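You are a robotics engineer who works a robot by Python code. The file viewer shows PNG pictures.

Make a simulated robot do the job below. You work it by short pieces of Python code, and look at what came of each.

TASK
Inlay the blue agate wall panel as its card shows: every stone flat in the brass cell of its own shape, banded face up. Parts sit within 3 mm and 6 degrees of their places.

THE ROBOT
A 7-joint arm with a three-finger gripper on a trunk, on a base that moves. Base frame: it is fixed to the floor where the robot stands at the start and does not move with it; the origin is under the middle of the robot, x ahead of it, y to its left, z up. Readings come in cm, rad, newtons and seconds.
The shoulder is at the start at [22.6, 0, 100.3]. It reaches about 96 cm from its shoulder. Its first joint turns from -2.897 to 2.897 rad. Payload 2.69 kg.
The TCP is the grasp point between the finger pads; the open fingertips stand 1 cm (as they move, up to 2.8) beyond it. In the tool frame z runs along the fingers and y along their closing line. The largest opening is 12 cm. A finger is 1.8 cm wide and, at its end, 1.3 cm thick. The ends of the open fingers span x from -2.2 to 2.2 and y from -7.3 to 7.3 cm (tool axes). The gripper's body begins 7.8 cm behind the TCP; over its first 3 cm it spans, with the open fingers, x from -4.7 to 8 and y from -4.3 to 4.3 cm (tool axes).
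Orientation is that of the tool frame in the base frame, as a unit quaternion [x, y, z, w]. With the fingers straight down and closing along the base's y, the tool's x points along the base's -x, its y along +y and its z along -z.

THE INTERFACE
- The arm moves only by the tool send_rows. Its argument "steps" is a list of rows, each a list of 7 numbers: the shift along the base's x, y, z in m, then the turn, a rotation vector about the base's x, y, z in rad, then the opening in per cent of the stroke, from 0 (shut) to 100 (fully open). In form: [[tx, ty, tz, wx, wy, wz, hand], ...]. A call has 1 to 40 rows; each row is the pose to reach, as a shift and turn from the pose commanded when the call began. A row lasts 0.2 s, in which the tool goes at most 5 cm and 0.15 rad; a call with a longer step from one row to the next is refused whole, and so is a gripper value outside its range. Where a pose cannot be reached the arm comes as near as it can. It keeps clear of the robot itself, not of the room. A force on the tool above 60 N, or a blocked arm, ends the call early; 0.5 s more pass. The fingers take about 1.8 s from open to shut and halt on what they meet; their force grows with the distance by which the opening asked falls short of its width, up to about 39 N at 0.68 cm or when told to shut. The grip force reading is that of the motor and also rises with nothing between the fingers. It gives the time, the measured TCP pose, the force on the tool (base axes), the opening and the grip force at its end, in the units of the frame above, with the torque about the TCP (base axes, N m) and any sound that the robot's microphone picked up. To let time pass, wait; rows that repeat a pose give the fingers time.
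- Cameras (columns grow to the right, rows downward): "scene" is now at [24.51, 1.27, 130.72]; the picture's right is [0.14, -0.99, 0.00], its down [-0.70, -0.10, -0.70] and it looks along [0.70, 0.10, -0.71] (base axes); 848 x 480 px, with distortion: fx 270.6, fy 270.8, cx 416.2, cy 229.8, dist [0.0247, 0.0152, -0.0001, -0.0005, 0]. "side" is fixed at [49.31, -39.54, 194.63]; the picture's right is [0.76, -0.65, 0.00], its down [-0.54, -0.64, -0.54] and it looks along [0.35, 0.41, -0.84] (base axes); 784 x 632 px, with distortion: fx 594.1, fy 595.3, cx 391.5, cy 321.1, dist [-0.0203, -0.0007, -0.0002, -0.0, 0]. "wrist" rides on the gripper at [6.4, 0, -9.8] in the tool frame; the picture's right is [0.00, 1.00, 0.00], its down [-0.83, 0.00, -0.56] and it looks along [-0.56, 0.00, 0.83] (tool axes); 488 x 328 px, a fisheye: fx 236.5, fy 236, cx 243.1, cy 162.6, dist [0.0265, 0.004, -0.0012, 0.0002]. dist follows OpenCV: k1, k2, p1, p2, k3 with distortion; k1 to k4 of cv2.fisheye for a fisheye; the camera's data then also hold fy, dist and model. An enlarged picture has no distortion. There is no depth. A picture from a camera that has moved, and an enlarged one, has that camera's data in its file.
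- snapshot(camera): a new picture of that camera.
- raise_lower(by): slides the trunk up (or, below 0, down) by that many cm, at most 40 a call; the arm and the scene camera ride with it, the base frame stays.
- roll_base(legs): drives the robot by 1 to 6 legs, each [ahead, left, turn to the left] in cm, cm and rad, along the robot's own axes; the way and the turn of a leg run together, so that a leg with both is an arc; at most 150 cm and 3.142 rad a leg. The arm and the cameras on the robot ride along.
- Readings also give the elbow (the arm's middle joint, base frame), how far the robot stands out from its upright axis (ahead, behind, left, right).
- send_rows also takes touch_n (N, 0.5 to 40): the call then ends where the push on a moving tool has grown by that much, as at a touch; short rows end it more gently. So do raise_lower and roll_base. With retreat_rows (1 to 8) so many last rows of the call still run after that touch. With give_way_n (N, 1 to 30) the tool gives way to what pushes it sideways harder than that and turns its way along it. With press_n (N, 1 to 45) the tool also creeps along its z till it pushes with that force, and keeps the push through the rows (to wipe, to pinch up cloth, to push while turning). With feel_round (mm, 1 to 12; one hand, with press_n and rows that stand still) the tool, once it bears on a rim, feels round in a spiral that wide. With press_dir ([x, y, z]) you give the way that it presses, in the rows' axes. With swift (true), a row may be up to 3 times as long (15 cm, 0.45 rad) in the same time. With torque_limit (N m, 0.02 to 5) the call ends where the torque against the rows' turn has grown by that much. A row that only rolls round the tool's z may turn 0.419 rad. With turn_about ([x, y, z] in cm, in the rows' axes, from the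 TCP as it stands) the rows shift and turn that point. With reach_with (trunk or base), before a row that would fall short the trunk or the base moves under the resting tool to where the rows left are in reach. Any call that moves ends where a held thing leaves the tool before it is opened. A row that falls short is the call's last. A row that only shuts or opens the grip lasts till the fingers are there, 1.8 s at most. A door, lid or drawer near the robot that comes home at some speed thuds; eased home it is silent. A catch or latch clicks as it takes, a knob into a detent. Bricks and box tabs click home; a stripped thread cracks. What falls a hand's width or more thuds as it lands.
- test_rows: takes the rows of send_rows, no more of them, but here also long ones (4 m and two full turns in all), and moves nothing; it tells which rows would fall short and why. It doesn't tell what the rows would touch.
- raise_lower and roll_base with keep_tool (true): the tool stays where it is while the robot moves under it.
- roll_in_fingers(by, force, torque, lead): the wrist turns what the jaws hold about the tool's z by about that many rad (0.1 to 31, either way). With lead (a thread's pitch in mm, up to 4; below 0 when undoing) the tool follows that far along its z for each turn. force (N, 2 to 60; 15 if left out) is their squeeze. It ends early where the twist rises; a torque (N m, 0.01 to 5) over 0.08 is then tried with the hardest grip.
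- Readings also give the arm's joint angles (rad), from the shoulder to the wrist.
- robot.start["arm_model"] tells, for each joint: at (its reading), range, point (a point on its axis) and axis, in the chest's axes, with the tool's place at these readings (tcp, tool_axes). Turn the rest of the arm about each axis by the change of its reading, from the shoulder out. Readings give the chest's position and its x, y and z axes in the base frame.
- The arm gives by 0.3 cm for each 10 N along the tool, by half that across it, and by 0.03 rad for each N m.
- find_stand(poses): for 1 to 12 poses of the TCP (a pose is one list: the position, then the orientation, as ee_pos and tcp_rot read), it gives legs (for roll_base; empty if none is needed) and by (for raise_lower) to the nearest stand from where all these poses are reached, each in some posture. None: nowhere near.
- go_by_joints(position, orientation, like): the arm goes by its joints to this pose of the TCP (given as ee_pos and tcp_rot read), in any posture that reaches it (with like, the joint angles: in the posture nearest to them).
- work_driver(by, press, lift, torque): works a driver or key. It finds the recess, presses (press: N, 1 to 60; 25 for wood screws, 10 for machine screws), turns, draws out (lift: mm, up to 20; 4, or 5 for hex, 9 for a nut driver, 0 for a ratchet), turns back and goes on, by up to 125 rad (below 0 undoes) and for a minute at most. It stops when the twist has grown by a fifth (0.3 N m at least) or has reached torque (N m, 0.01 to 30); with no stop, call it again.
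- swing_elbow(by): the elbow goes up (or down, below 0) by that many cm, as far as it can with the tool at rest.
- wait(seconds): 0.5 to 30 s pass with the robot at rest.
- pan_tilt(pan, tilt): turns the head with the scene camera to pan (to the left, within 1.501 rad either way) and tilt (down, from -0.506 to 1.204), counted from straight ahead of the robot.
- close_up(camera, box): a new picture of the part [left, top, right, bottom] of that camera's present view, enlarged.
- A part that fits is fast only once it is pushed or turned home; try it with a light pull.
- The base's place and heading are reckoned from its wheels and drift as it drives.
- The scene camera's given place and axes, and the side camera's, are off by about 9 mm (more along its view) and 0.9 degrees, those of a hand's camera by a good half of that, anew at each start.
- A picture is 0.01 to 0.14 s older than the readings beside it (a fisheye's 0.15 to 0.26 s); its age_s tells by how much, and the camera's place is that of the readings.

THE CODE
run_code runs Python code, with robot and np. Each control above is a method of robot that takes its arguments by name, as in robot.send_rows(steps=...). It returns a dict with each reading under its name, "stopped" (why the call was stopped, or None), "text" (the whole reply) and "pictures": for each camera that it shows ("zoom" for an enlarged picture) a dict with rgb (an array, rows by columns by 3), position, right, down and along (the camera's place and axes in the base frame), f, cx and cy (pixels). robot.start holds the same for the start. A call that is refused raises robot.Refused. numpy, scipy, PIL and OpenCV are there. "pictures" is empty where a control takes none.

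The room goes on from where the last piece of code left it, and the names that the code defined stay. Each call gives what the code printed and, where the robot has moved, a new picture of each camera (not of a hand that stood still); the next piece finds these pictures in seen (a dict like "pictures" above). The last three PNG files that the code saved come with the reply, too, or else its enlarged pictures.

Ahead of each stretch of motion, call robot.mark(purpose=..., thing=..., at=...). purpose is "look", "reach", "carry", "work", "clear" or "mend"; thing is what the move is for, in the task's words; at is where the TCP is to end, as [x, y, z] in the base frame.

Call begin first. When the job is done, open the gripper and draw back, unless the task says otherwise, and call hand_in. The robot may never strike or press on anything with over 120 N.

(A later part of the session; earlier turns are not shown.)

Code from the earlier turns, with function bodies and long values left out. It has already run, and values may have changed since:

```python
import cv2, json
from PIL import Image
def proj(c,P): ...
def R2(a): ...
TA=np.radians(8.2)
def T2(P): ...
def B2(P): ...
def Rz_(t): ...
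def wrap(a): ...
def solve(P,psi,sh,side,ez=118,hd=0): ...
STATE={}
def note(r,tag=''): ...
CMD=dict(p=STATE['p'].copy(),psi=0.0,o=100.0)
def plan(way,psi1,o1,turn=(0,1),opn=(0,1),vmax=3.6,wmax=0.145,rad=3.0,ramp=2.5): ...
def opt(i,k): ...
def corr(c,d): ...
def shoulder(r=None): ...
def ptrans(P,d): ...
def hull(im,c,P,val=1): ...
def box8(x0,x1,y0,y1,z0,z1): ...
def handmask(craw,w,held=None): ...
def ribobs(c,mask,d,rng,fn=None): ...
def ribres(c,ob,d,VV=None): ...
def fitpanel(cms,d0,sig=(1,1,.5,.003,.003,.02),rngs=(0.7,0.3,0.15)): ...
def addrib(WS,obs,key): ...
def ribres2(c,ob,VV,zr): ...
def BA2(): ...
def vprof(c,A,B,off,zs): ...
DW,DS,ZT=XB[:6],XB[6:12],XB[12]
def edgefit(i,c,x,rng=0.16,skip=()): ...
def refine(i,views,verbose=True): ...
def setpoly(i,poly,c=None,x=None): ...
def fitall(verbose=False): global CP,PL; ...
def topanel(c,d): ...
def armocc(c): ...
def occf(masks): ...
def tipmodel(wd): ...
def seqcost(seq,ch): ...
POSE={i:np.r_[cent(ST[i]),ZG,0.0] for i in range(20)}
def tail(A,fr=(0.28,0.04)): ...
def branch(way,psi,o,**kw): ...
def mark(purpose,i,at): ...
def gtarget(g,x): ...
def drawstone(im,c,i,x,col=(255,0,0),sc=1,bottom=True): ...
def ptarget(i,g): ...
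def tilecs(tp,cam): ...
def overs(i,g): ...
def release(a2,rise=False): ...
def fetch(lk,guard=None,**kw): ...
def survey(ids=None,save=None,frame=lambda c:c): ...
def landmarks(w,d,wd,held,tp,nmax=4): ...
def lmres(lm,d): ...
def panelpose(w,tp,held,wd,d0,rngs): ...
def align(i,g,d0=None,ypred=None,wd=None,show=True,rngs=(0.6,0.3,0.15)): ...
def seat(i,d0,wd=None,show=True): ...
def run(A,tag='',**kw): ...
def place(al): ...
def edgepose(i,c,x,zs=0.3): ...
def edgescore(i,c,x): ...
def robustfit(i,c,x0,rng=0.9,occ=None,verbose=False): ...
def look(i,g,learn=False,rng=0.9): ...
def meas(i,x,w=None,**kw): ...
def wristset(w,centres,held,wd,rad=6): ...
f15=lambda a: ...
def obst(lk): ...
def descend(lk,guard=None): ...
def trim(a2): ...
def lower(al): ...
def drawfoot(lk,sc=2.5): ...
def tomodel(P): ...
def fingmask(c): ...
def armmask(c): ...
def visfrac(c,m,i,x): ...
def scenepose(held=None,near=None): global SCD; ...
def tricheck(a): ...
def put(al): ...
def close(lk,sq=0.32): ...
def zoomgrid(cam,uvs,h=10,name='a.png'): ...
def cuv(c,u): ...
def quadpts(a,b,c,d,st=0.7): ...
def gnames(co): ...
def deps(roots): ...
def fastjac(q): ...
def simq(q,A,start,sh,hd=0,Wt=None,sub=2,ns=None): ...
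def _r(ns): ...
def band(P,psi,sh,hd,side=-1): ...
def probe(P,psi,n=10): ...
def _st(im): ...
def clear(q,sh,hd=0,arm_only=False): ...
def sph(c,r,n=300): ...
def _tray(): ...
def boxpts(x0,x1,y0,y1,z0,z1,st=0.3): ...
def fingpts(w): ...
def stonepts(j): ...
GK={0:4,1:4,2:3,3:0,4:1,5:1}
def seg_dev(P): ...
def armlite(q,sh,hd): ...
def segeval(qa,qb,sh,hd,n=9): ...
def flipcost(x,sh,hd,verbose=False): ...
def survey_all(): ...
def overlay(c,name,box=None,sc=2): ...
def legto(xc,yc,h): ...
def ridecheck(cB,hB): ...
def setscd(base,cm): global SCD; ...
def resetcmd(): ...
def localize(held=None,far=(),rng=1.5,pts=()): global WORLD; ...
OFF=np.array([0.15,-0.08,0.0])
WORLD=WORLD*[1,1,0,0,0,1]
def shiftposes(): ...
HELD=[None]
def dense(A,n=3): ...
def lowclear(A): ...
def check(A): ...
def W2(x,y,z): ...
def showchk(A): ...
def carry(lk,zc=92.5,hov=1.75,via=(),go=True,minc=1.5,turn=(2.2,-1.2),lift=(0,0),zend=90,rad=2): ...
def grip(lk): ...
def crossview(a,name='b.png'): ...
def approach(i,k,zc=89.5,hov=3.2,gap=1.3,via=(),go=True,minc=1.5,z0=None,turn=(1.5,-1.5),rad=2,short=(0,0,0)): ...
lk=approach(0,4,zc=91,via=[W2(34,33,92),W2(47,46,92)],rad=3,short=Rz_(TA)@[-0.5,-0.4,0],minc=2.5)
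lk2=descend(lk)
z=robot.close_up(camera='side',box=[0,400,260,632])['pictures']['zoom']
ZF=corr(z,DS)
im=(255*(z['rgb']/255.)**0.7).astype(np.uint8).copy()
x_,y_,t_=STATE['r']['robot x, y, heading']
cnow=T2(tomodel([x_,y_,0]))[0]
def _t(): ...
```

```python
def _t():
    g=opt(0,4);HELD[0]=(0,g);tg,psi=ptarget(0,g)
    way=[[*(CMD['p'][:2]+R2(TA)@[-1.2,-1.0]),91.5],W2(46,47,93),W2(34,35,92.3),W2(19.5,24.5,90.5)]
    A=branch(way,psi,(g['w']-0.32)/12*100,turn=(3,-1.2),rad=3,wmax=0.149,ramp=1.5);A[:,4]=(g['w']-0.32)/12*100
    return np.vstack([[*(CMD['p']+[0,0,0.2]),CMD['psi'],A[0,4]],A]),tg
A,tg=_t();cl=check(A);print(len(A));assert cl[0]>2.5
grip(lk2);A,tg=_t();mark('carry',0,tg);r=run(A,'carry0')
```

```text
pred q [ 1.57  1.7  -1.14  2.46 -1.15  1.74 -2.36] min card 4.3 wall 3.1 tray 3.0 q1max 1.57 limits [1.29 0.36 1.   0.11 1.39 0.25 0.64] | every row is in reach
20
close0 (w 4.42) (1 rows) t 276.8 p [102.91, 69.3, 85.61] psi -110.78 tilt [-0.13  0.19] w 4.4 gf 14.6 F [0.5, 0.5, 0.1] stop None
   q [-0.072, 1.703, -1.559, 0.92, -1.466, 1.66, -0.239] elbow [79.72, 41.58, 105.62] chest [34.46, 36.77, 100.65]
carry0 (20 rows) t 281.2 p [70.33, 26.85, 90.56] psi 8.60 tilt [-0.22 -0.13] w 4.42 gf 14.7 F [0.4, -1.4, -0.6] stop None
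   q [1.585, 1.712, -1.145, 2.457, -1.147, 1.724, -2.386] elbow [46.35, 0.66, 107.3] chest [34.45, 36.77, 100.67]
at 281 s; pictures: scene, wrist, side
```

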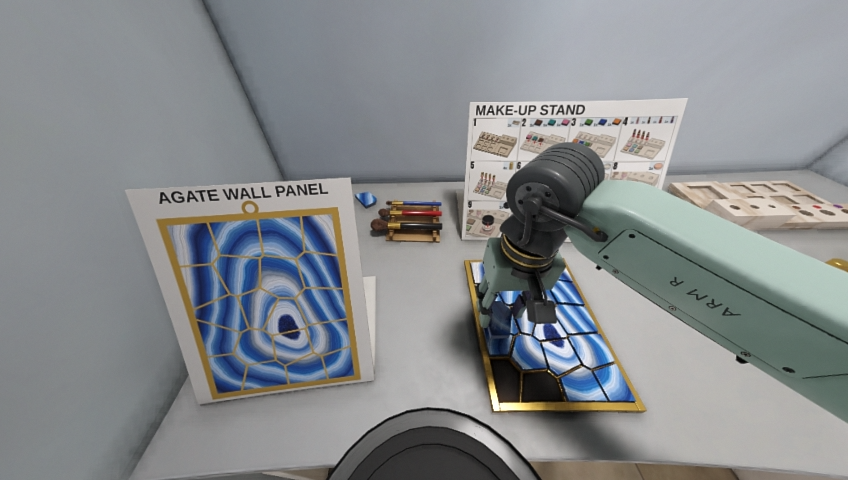

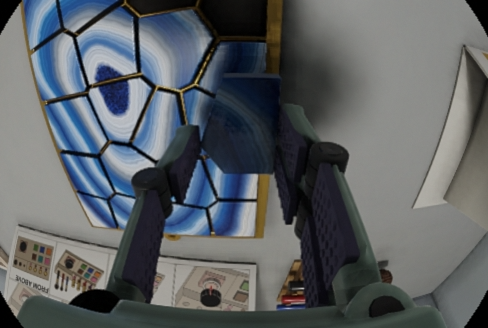

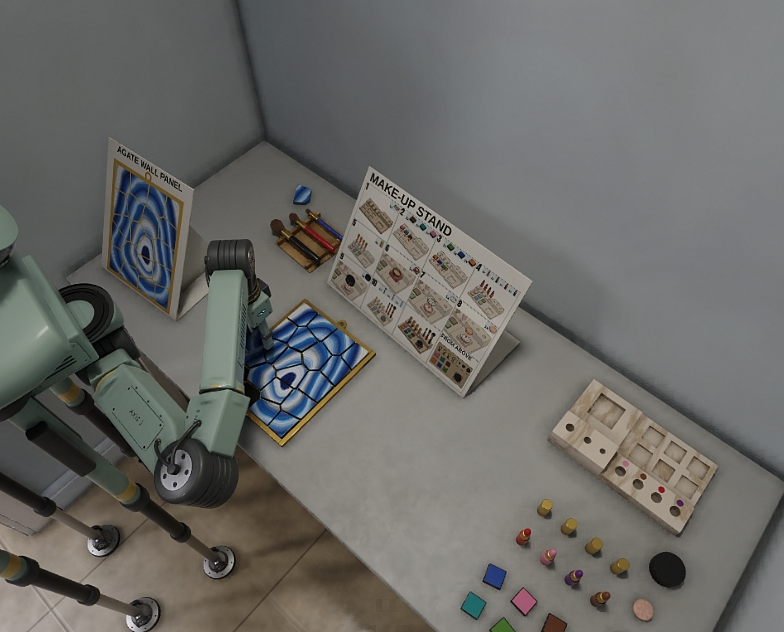

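```python
leg,cB,hB=legto(-33.1,41.5,-0.5);print(leg)
off_now=STATE['p']-CMD['p'];print(off_now)
mark('carry',0,ptarget(0,opt(0,4))[0])
r=note(robot.roll_base(legs=[leg],keep_tool=True),'roll B3');print(r['robot x, y, heading'],cB,hB)
OFF=np.array([0.1,-0.2,0.0]);resetcmd()
Wold=WORLD.copy();base=localize(far=(2,),rng=1.0)
```

```text
[-5.922753180625462, -0.36289250454657895, 0.16019200387277627]
[-0.03 -0.22  0.06]
roll B3 t 283.3 p [70.37, 26.9, 90.55] psi 8.72 tilt [-0.09 -0.35] w 4.42 gf 15.4 F [0.3, 0.5, -0.4] stop None
   q [1.651, 1.695, -1.218, 2.264, -1.248, 1.763, -2.498] elbow [43.78, 4.18, 106.13] chest [28.58, 38.24, 100.78]
[15.9, 36.64, 0.13] [16.03 36.38  0.  ] 0.13319200387277627
[19, 13, 18, 15, 5] rms 0.013 WORLD [-0.25  0.04  0.22] [-0.04  0.    0.06]
[19, 13, 18, 15, 5] rms 0.008 WORLD [-0.24  0.02  0.19] [-0.05  0.01  0.01]
at 283 s; pictures: scene, wrist, side, 1377_zoom.png, 1378_zoom.png, 1379_zoom.png
```

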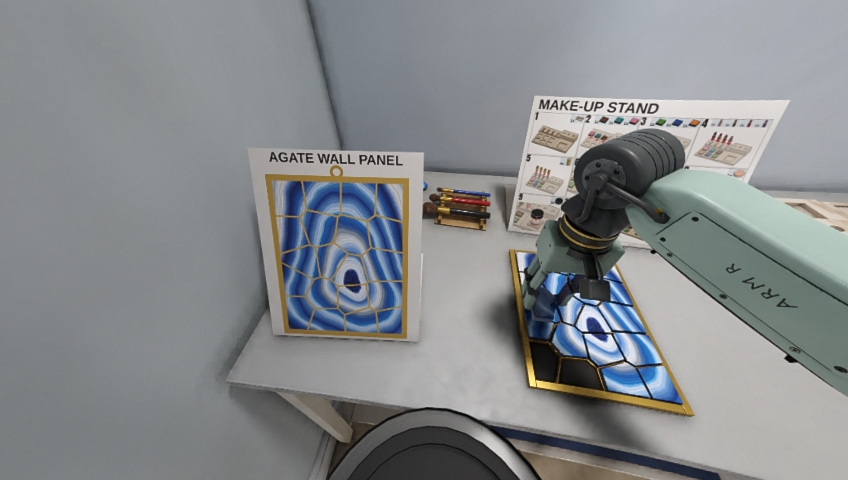

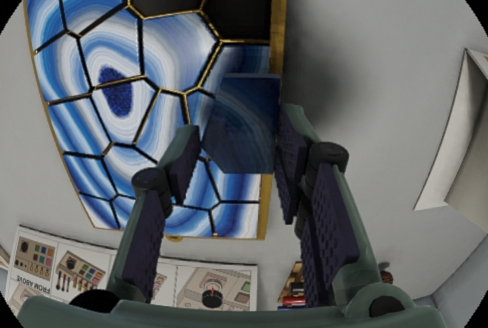

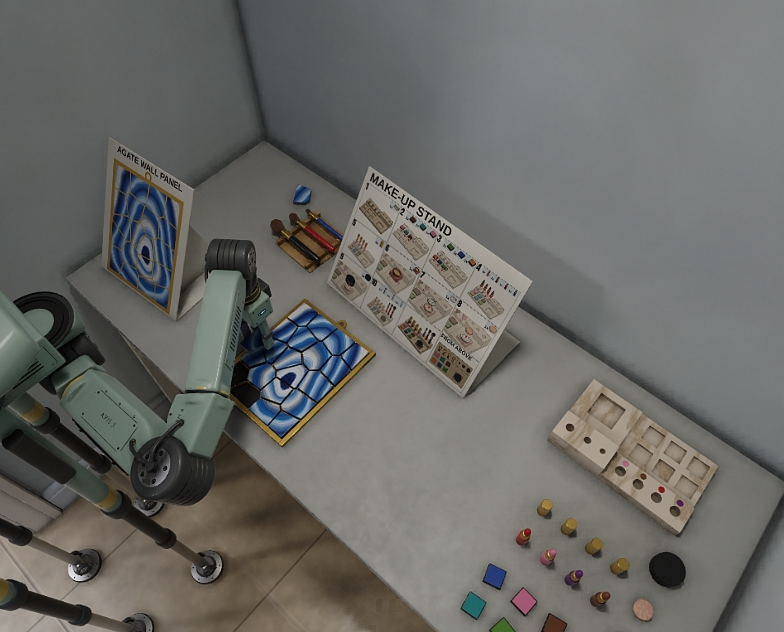

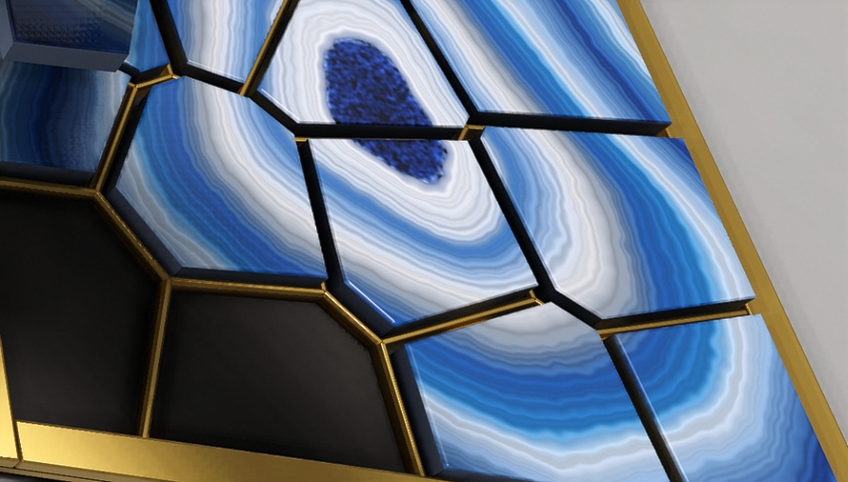

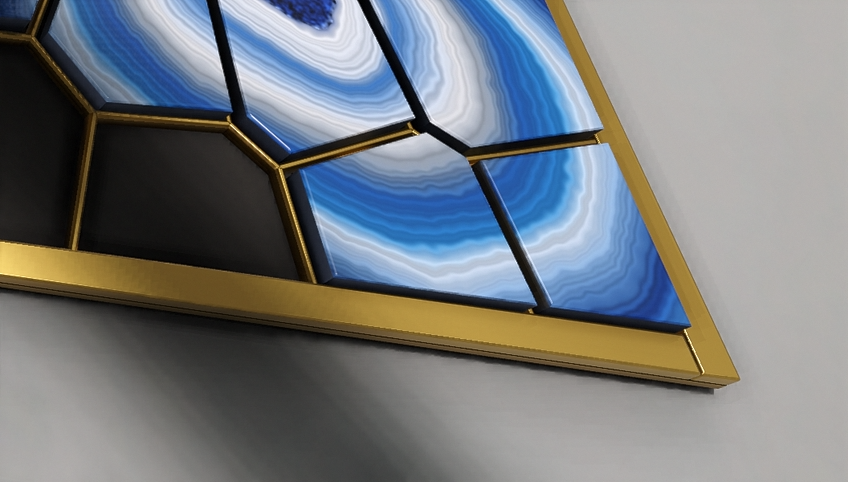

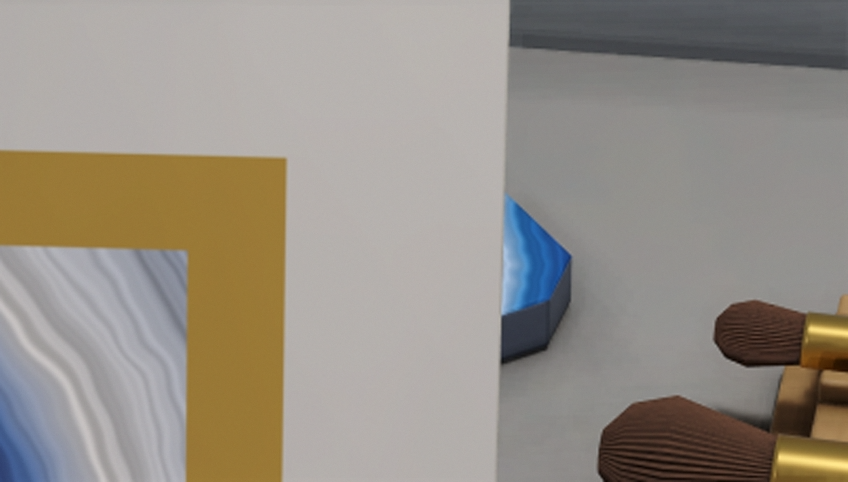

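```python
WORLD=WORLD*[1,1,0,0,0,1];DP=WORLD+[0,0.0,0.1,0,0,0];shiftposes()
def _t():
    g=opt(0,4);tg,psi=ptarget(0,g)
    A=tail(plan([tg+[0,0,3.2],tg+[0,0,1.75]],CMD['psi']+wrap(psi-CMD['psi']),CMD['o'],rad=2,ramp=1.5,vmax=3.2))
    cl=check(np.vstack([A,A[-1]-[0,0,1.8,0,0]]));assert cl[0]>3
    mark('carry',0,tg);r=run(A,'carry0');return align(0,g)
al=tricheck(_t())
```

```text
pred q [ 1.91  1.63 -1.27  2.49 -1.29  1.7  -2.54] min card 15.8 wall 42.5 tray 21.0 q1max 1.91 limits [0.96 0.45 1.29 0.07 1.57 0.27 0.46] | every row is in reach
carry0 (6 rows) t 284.7 p [63.06, 25.37, 87.86] psi 8.38 tilt [-0.31 -0.48] w 4.42 gf 15.0 F [-0.5, 0.1, -0.5] stop None
   q [1.895, 1.676, -1.23, 2.471, -1.239, 1.707, -2.541] elbow [34.9, 3.71, 105.48] chest [28.51, 38.18, 100.9]
   fit: edge-only pose differs by [ 0.02 -0.02  0.03] 0.29 deg edge score 0.63
   landmarks [10, 5, 15, 12] rms 0.008 ribs 30
   stone s 0.81 in tool [-0.06 -0.02  2.45] yaw -0.21 tilt [-1.07 -1.73] depth 0.33 edges -0.17 -0.17 +0.04 +0.02 +0.04 +0.04 +0.03 +0.02 -0.01 -0.02
   panel [-0.31 -0.05  0.06] [-0.   -0.03  0.04] n 62 rms 0.015 sd mm [0.1  0.09 0.2 ] => delta [-0.25  0.12 -1.82] yaw 0.10
      side 0.4 s 0.85 at this height: [-0.22  0.12] 0.31
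      scene 0.4 (rms 0.004 n3) s 0.86 at this height: [-0.2   0.05] -0.04
      wrist s 0.81 at this height: [-0.25  0.12] 0.07
   combined delta [-0.24  0.09 -1.77] yaw 0.11
at 285 s; pictures: scene, wrist, side, a.png
```

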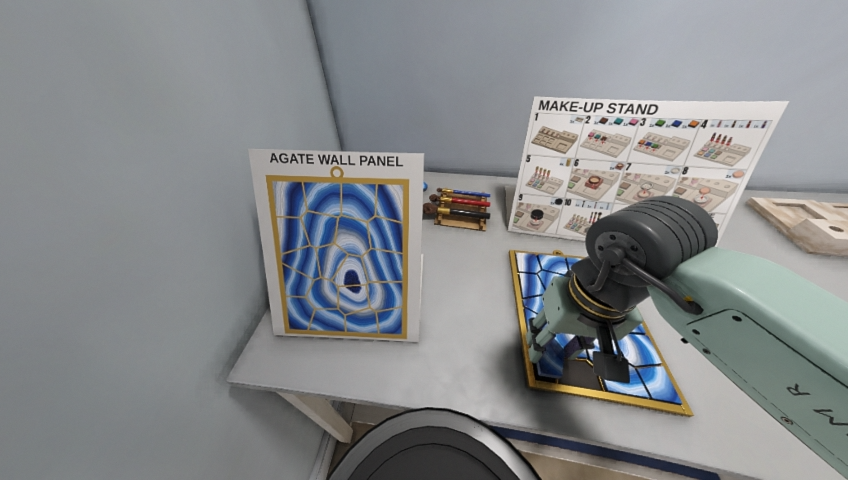

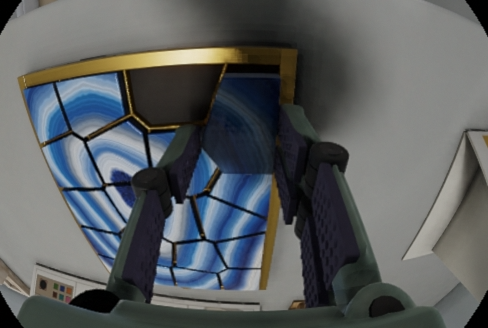

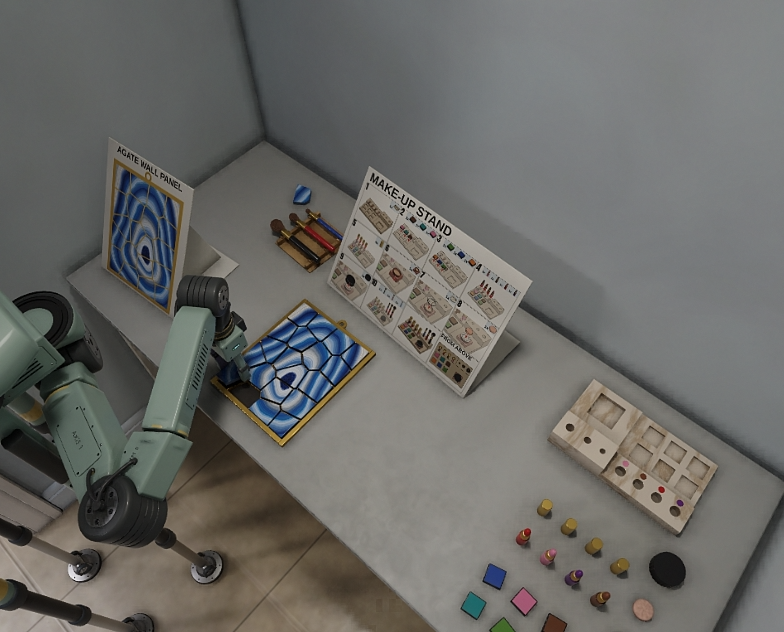

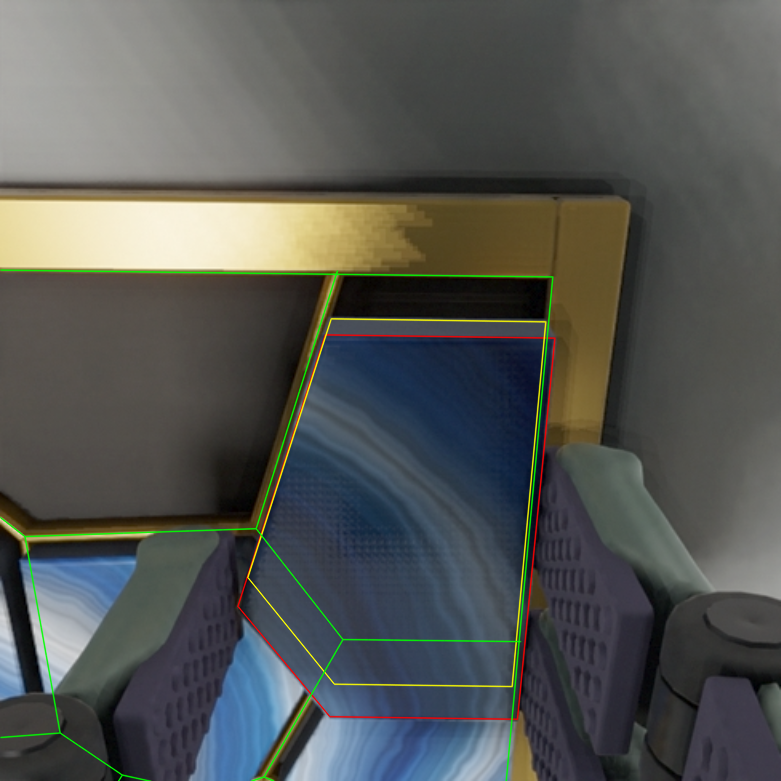

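```python
se=put(al)
```

```text
fingers over [19] stop 0.42 above the seat
lower0 (7 rows) t 286.7 p [62.93, 25.55, 86.6] psi 8.38 tilt [-0.31 -0.48] w 4.42 gf 14.8 F [-0.7, 0.8, 0.5] stop stopped in row 7: the force on the tool changed by as much as was asked; the commanded pose now lies on the row's line, as far along as the tool got
   q [1.901, 1.66, -1.264, 2.491, -1.276, 1.693, -2.536] elbow [34.81, 3.69, 105.03] chest [28.49, 38.18, 100.9]
   fit: edge-only pose differs by [ 0.02 -0.02  0.07] 0.22 deg edge score 0.46
   landmarks [10, 5, 15, 12] rms 0.008 ribs 38
   stone s 0.82 in tool [-0.06 -0.02  2.45] yaw -0.17 tilt [-1.34 -1.93] depth 0.33 edges +0.15 +0.14 +0.03 +0.02 +0.07 +0.06 +0.06 +0.07 -0.01 -0.02
   panel [-0.19  0.03  0.12] [ 0.05 -0.08  0.06] n 70 rms 0.016 sd mm [0.1  0.09 0.2 ] => delta [-0.03 -0.   -0.45] yaw 0.10
      side 0.4 s 0.86 at this height: [-0.01 -0.03] 0.17
      scene 0.4 (rms 0.002 n3) s 0.88 at this height: [-0.01  0.01] 0.10
      wrist s 0.82 at this height: [-0.03 -0.  ] 0.07
   combined delta [-0.   -0.   -0.48] yaw 0.11
release0 (5 rows) t 288.1 p [62.88, 25.52, 87.98] psi 8.38 tilt [-0.31 -0.48] w 5.16 gf 0.0 F [-0.1, 0.7, -0.6] stop None
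   q [1.899, 1.674, -1.22, 2.477, -1.232, 1.71, -2.538] elbow [34.73, 3.66, 105.62] chest [28.49, 38.18, 100.9]
   fit: edge-only pose differs by [-0.13 -0.03  0.29] 0.43 deg edge score 0.53
   landmarks [10, 5, 12, 15] rms 0.010 ribs 43
   seat 0: s 0.89 offset [ 0.07  0.   -0.  ] yaw 0.29 tilt [ 0.26 -0.1 ] n 75 0.016 panel [-0.32  0.1   0.3 ] 0.05
at 288 s; pictures: scene, wrist, side, a.png, b.png
```

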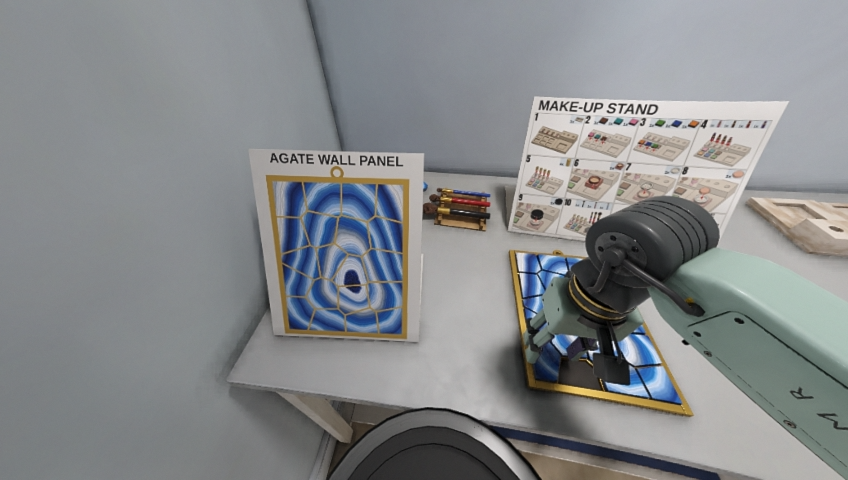

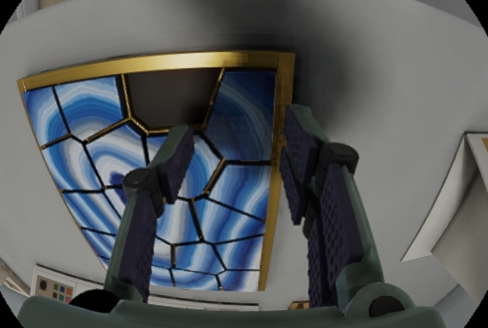

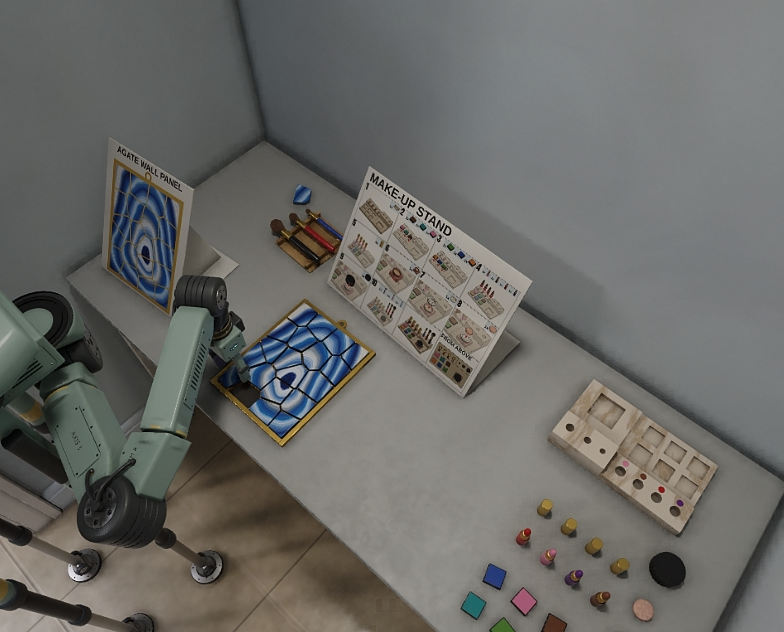

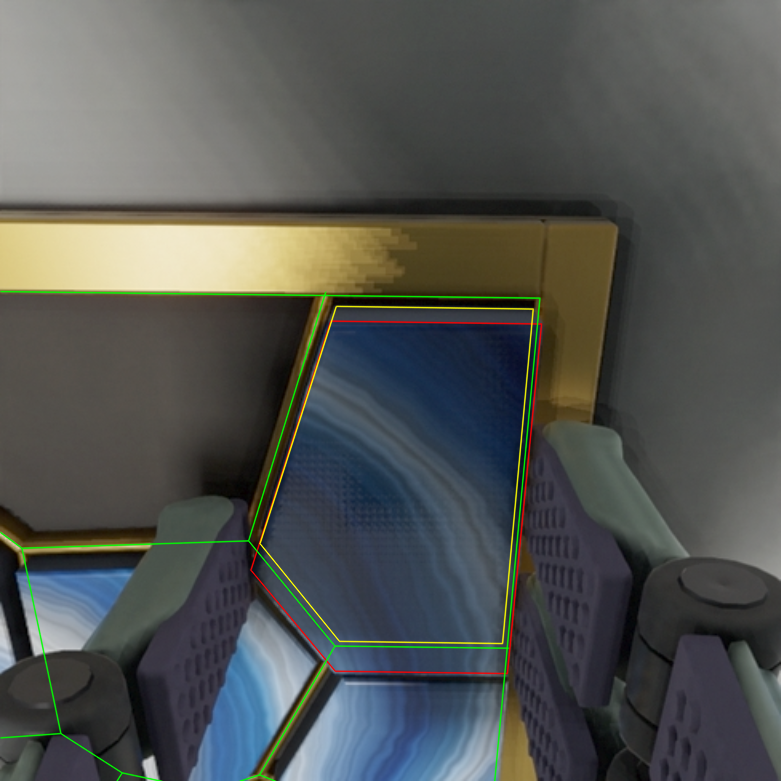

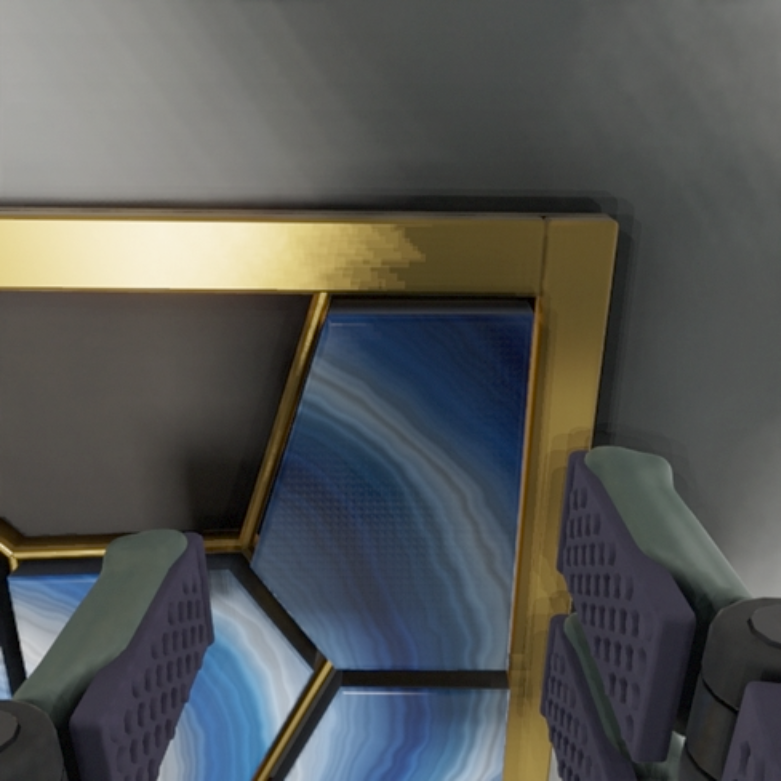

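```python
lk=approach(2,3,zc=91,via=[W2(34,34,92),W2(46,44,92.3)],rad=3,short=Rz_(TA)@[-0.4,-0.1,0],minc=2.5)
if isinstance(lk,dict): drawfoot(lk);survey()
else: showchk(lk)
```

```text
pred q [ 0.24  1.8  -1.7   0.8  -1.32  1.64 -0.12] min card 5.7 wall 2.6 tray 3.0 q1max 1.89 limits [0.97 0.26 0.87 0.1  1.55 0.29 0.47] | every row is in reach
approach2 (23 rows) t 293.2 p [104.1, 58.92, 88.73] psi -133.69 tilt [-0.21  0.78] w 5.16 gf 0.2 F [-0.1, 0.8, -0.2] stop None
   q [0.243, 1.81, -1.724, 0.787, -1.281, 1.627, -0.141] elbow [73.83, 39.14, 109.05] chest [28.51, 38.1, 100.96]
   real clearance [6.2 2.4]
   fit: edge-only pose differs by [-0.02 -0.01 -0.03] 0.55 deg edge score 0.66
   look 2 s 0.76 moved [-0.18 -0.08  0.16] 0.14 delta [ 0.03  0.13 -3.08] in tool [ 0.09 -0.03  3.09] yaw -0.08
   survey 19:(-0.05 -0.06 +0.5 s0.99) 10:(+0.06 +0.06 -0.3 s0.99) 8:(-0.02 +0.11 +0.1 s1.00) 13:(-0.03 -0.02 +0.0 s0.99) 9:(+0.08 +0.06 +0.3 s0.99) 6:(-0.06 -0.04 -0.1 s0.99) 16:(-0.00 -0.01 -0.4 s0.98) 18:(-0.04 +0.06 +0.1 s0.98) 15:(+0.01 -0.02 +0.4 s1.00) 17:(+0.10 -0.03 +0.4 s0.99) 11:(+0.04 -0.00 -0.9 s0.97) 7:(+0.03 +0.02 +0.5 s0.99) 12:(-0.08 +0.06 +0.2 s0.97) 14:(-0.01 -0.04 -0.3 s0.99) 4:(+0.10 -0.02 +0.3 s0.99) 5:(-0.08 -0.04 +0.7 s0.99) 1:(+0.06 -0.00 -1.2 s0.98) 3:(+0.01 +0.01 -0.1 s0.98) 0:(+0.04 -0.01 +0.3 s0.98)
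at 293 s; pictures: scene, wrist, side, l.png, b.png
```

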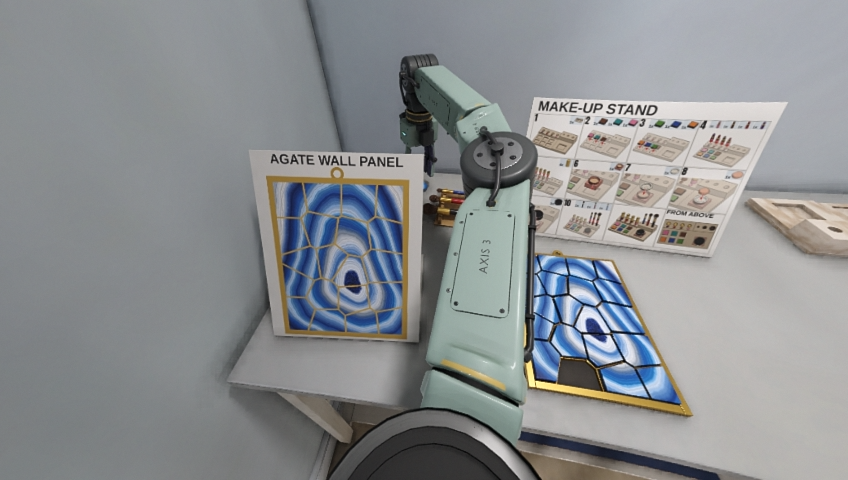

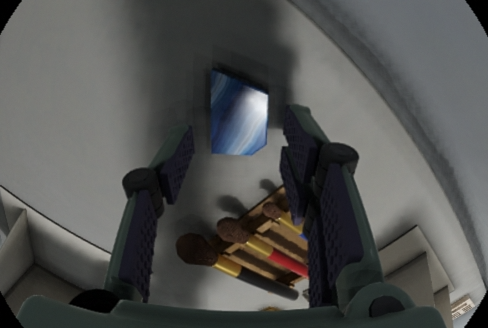

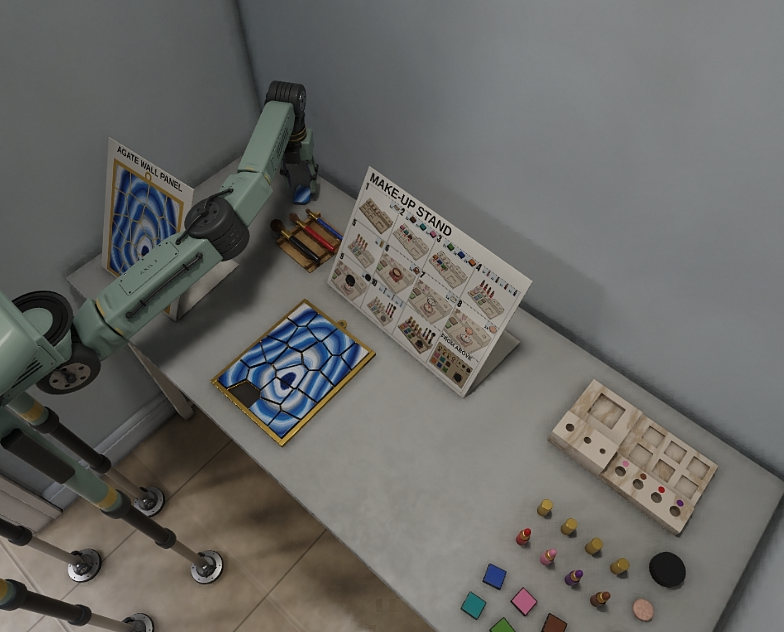

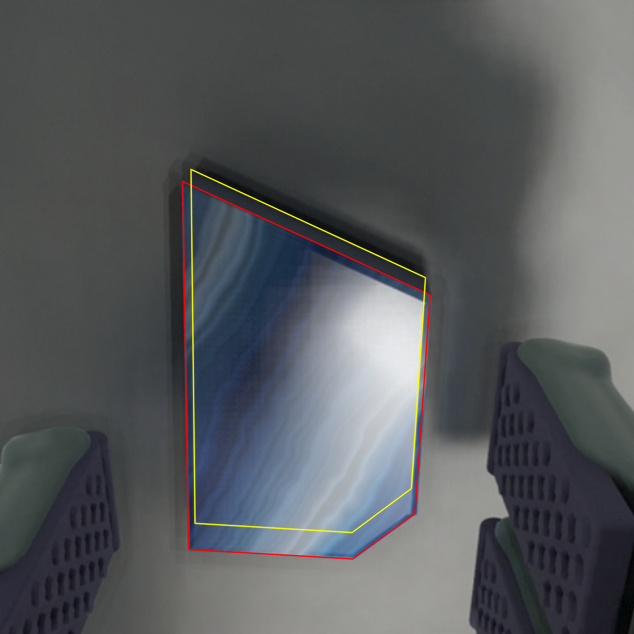

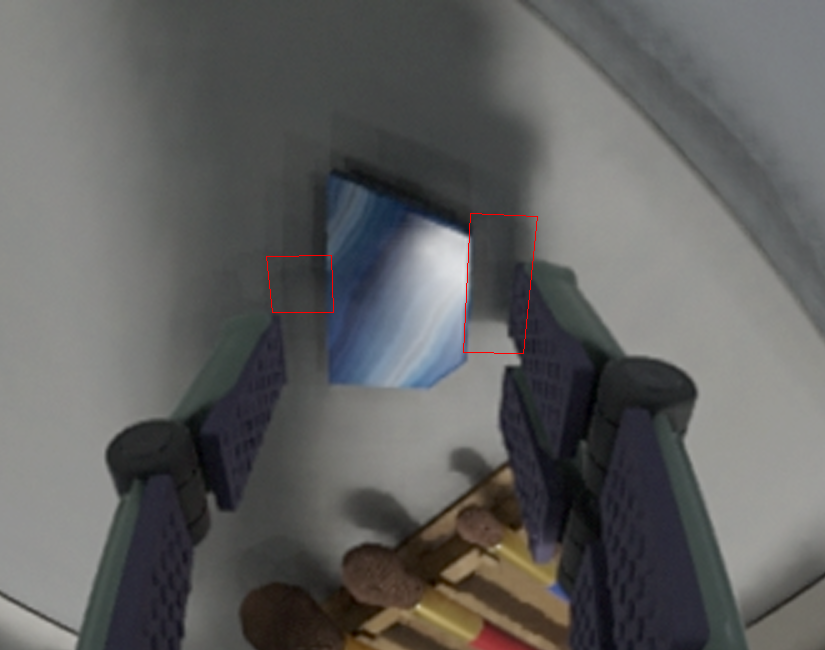

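```python
lk['dl']=lk['dl']+[0,0,-0.08]
lk2=descend(lk);print(np.round(clear(np.array(STATE['r']['joint angles']),*shoulder()),1))
A=carry(lk2,zc=92,via=[W2(46,44,93),W2(33,34,92.3)],go=False,rad=3,lift=R2(TA)@[-0.5,0],turn=(4,-1.2));showchk(A)
```

```text
down2 (5 rows) t 294.4 p [103.9, 58.84, 85.51] psi -134.20 tilt [-0.21  0.78] w 5.16 gf 0.0 F [0.1, 0.2, 0.0] stop None
   q [0.258, 1.772, -1.74, 0.827, -1.297, 1.58, -0.113] elbow [74.23, 38.48, 107.52] chest [28.51, 38.1, 100.96]
   fit: edge-only pose differs by [-0.02 -0.02 -0.02] 0.63 deg edge score 0.66
   look 2 s 0.83 moved [0.24 0.07 0.08] 0.09 delta [0.06 0.02 0.05] in tool [ 0.05  0.03 -0.05] yaw 0.38
[6.3 2.3]
   pred q [ 2.03  1.66 -1.24  2.43 -1.27  1.72 -1.2 ] min card 6.0 wall 2.5 tray 3.0 q1max 2.03 limits [0.83 0.25 0.82 0.14 1.56 0.26 1.8 ] | every row is in reach
NOT RUN 22
[[  56.9   51.4   85.7 -134.     6.     2.5    3.3    1.8   -1.7   -0.1]
 [  56.8   51.4   87.3 -134.     6.1    2.7    3.4    1.8   -1.7   -0.1]
 [  56.    51.1   90.6 -134.     6.8    3.4    3.9    1.8   -1.7   -0.1]
 [  53.5   49.3   92.1 -132.8    9.     6.1    3.5    1.9   -1.7   -0.1]
 [  50.6   47.3   92.6 -129.6   11.     9.2    3.4    1.9   -1.6   -0.1]
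 [  47.7   45.2   92.8 -125.6   11.6   12.4    3.1    1.9   -1.6   -0.1]
 [  44.9   43.1   92.9 -121.7   11.4   15.6    3.     1.9   -1.5   -0.1]
 [  42.1   41.    92.8 -117.8    9.7   18.8    3.6    1.9   -1.5   -0.2]
 [  39.3   38.9   92.6 -113.9    8.5   21.6    4.3    1.9   -1.4   -0.2]
 [  36.5   36.7   92.5 -109.9    7.9   24.4    5.5    1.9   -1.4   -0.3]
 [  33.7   34.6   92.3 -106.     8.4   27.2    6.7    1.9   -1.4   -0.3]
 [  30.8   32.6   92.1 -102.1    7.8   30.2    8.3    1.8   -1.3   -0.4]
 [  27.8   30.7   91.8  -98.1    7.5   33.1   10.5    1.8   -1.3   -0.5]
 [  24.9   28.9   91.5  -94.2    8.6   36.1   13.2    1.8   -1.3   -0.6]
 [  21.9   27.    91.2  -90.3   10.2   39.1   16.2    1.7   -1.2   -0.7]
 [  18.9   25.1   90.9  -86.3   12.2   42.1   19.4    1.7   -1.2   -0.8]
 [  16.    23.2   90.6  -82.4   14.3   44.    22.6    1.7   -1.2   -1. ]
 [  13.    21.3   90.3  -79.6   16.7   43.1   25.8    1.7   -1.2   -1.1]
 [  10.1   19.5   89.5  -78.8   19.1   42.2   28.8    1.7   -1.2   -1.2]
 [  10.    19.4   88.3  -78.8   19.    42.1   28.8    1.7   -1.2   -1.2]
 [   9.9   19.4   87.9  -78.8   18.9   42.1   28.8    1.7   -1.2   -1.2]
 [   9.9   19.4   87.9  -78.8   18.9   42.1   28.8    1.7   -1.2   -1.2]]
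at 294 s; pictures: scene, wrist, side, l.png
```

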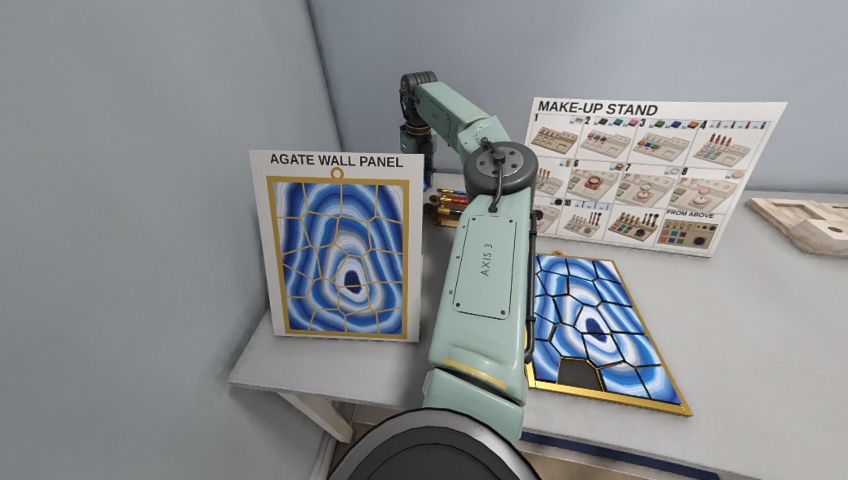

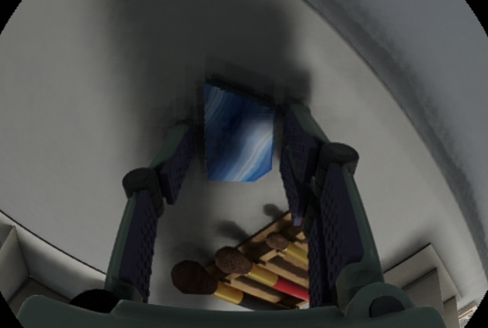

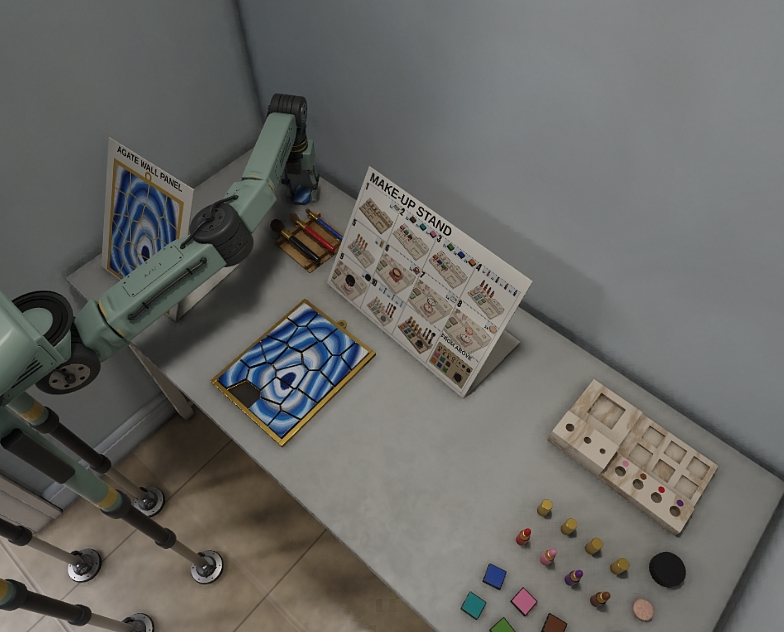

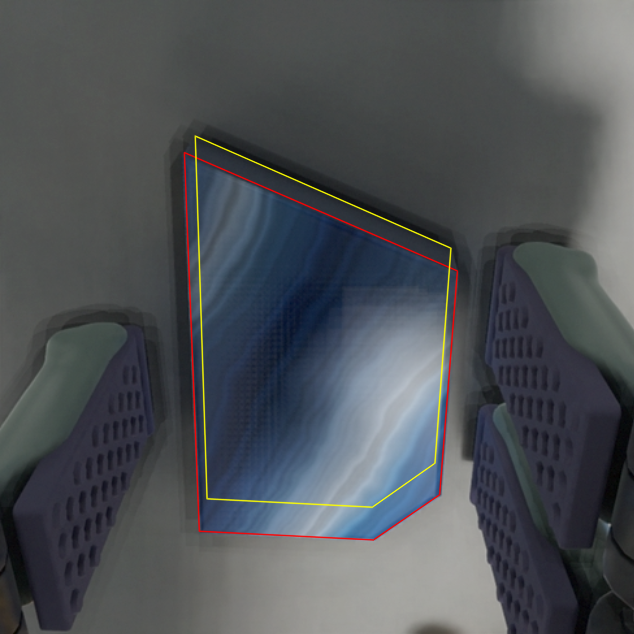

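```python
grip(lk2)
al=carry(lk2,zc=92,via=[W2(46,44,93),W2(33,34,92.3)],rad=3,lift=R2(TA)@[-0.5,0],turn=(4,-1.2))
if isinstance(al,dict): al=tricheck(al)
```

```text
close2 (w 3.95) (1 rows) t 295.2 p [103.87, 58.88, 85.61] psi -134.20 tilt [-0.21  0.78] w 3.99 gf 14.2 F [0.3, 0.0, 0.1] stop None
   q [0.257, 1.773, -1.74, 0.826, -1.297, 1.581, -0.113] elbow [74.23, 38.48, 107.52] chest [28.51, 38.1, 100.96]
   pred q [ 2.03  1.66 -1.24  2.43 -1.27  1.72 -1.2 ] min card 6.0 wall 2.5 tray 3.0 q1max 2.03 limits [0.83 0.25 0.82 0.14 1.56 0.26 1.8 ] | every row is in reach
carry2 (22 rows) t 299.9 p [61.92, 20.57, 87.89] psi -78.64 tilt [-0.39 -0.12] w 3.99 gf 14.5 F [0.3, 0.0, -0.9] stop None
   q [2.037, 1.693, -1.265, 2.419, -1.255, 1.682, -1.216] elbow [30.03, 4.81, 106.73] chest [28.54, 38.23, 101.08]
   fit: edge-only pose differs by [0.   0.03 0.06] 0.45 deg edge score 0.84
   landmarks [10, 5, 12] rms 0.005 ribs 15
   stone s 0.82 in tool [ 0.07 -0.02  2.42] yaw 0.04 tilt [ 0.15 -3.06] depth 0.37 edges +0.03 -0.02 +0.02 +0.01 +0.02 +0.05 +0.02 +0.01 -0.02
   panel [-0.23  0.04  0.09] [-0.05  0.04  0.01] n 39 rms 0.007 sd mm [0.11 0.09 0.22] => delta [-0.18 -0.02 -1.8 ] yaw -0.09
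      side 0.6 s 0.87 at this height: [-0.21 -0.04] 0.04
      scene 0.6 (rms 0.007 n5) s 0.90 at this height: [-0.18 -0.04] -0.26
      wrist s 0.82 at this height: [-0.18 -0.02] -0.09
   combined delta [-0.19 -0.03 -1.8 ] yaw -0.10
at 300 s; pictures: scene, wrist, side, a.png
```

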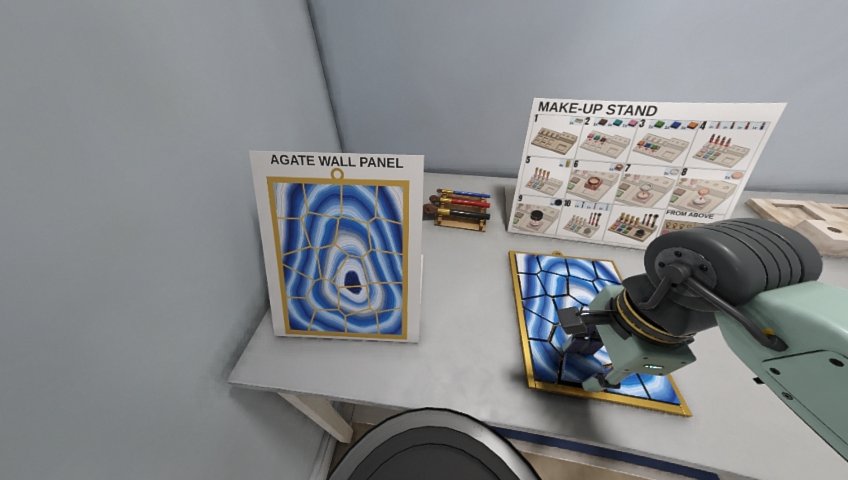

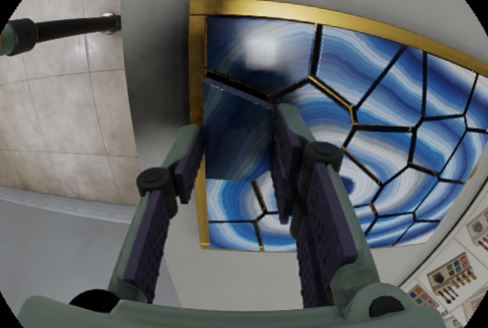

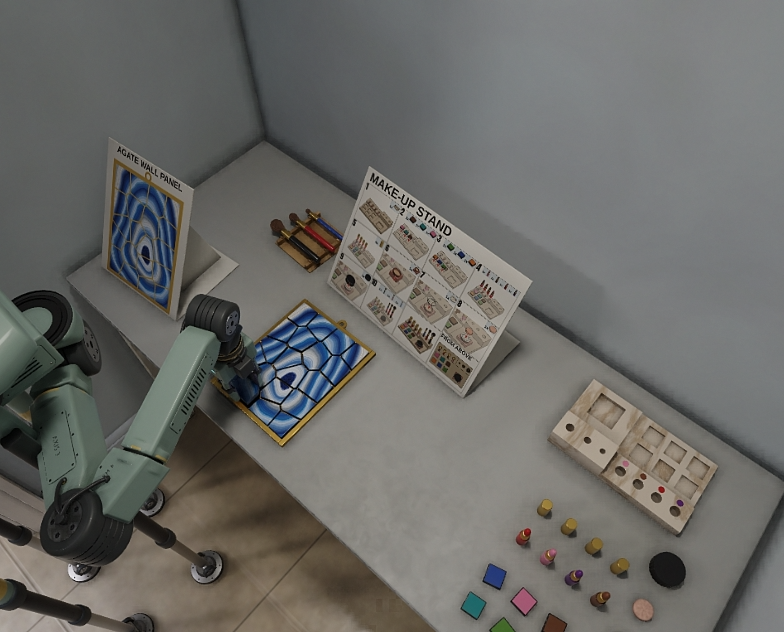

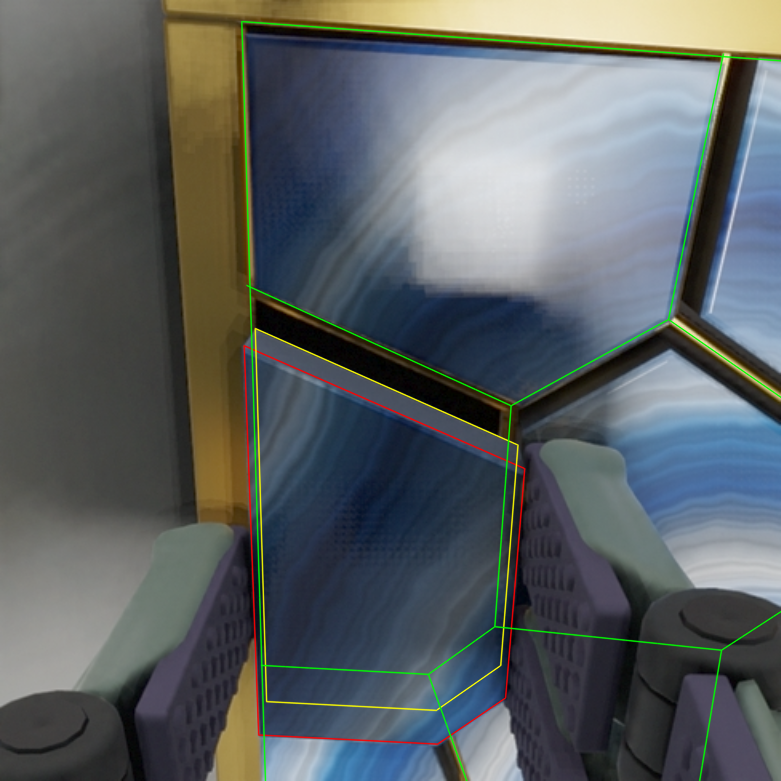

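```python
al['tilt']=al['tilt']*0.9;al['dl']=al['dl']+[-0.03,0,0];se=put(al)
```

```text
fingers over [19, 15, 0] stop 0.49 above the seat
lower2 (6 rows) t 301.3 p [61.75, 20.57, 86.62] psi -78.88 tilt [-0.25  0.06] w 3.99 gf 14.3 F [-0.4, 0.1, 1.0] stop None
   q [2.047, 1.677, -1.297, 2.438, -1.29, 1.669, -1.216] elbow [29.64, 4.77, 105.82] chest [28.53, 38.23, 101.09]
   fit: edge-only pose differs by [0.02 0.02 0.13] 0.44 deg edge score 0.57
   landmarks [10, 5, 12] rms 0.004 ribs 11
   stone s 0.86 in tool [ 0.07 -0.03  2.4 ] yaw -0.00 tilt [ 0.1  -2.52] depth 0.39 edges +0.02 -0.03 +0.10 +0.10 +0.06 +0.06 +0.02 +0.17 +0.17
   panel [-0.33  0.03  0.21] [-0.06  0.02  0.  ] n 35 rms 0.005 sd mm [0.11 0.1  0.23] => delta [ 0.06  0.03 -0.54] yaw -0.06
      side 0.6 s 0.91 at this height: [0.06 0.03] 0.04
      scene 0.6 (rms 0.006 n5) s 0.91 at this height: [0.09 0.01] -0.21
      wrist s 0.86 at this height: [0.06 0.03] -0.06
   combined delta [ 0.07  0.03 -0.52] yaw -0.07
release2 (5 rows) t 303.2 p [61.72, 20.65, 88.08] psi -78.80 tilt [-0.52  0.28] w 4.71 gf 0.0 F [0.1, -0.4, 0.3] stop None
   q [2.044, 1.693, -1.258, 2.421, -1.246, 1.688, -1.22] elbow [29.83, 4.69, 106.86] chest [28.53, 38.23, 101.09]
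   fit: edge-only pose differs by [0.01 0.03 0.1 ] 0.52 deg edge score 0.68
   landmarks [10, 5, 12] rms 0.004 ribs 17
   seat 2: s 0.92 offset [-0.05  0.02  0.03] yaw -0.11 tilt [0.09 0.01] n 41 0.014 panel [-0.28  0.15  0.12] 0.03
at 303 s; pictures: scene, wrist, side, a.png, b.png
```

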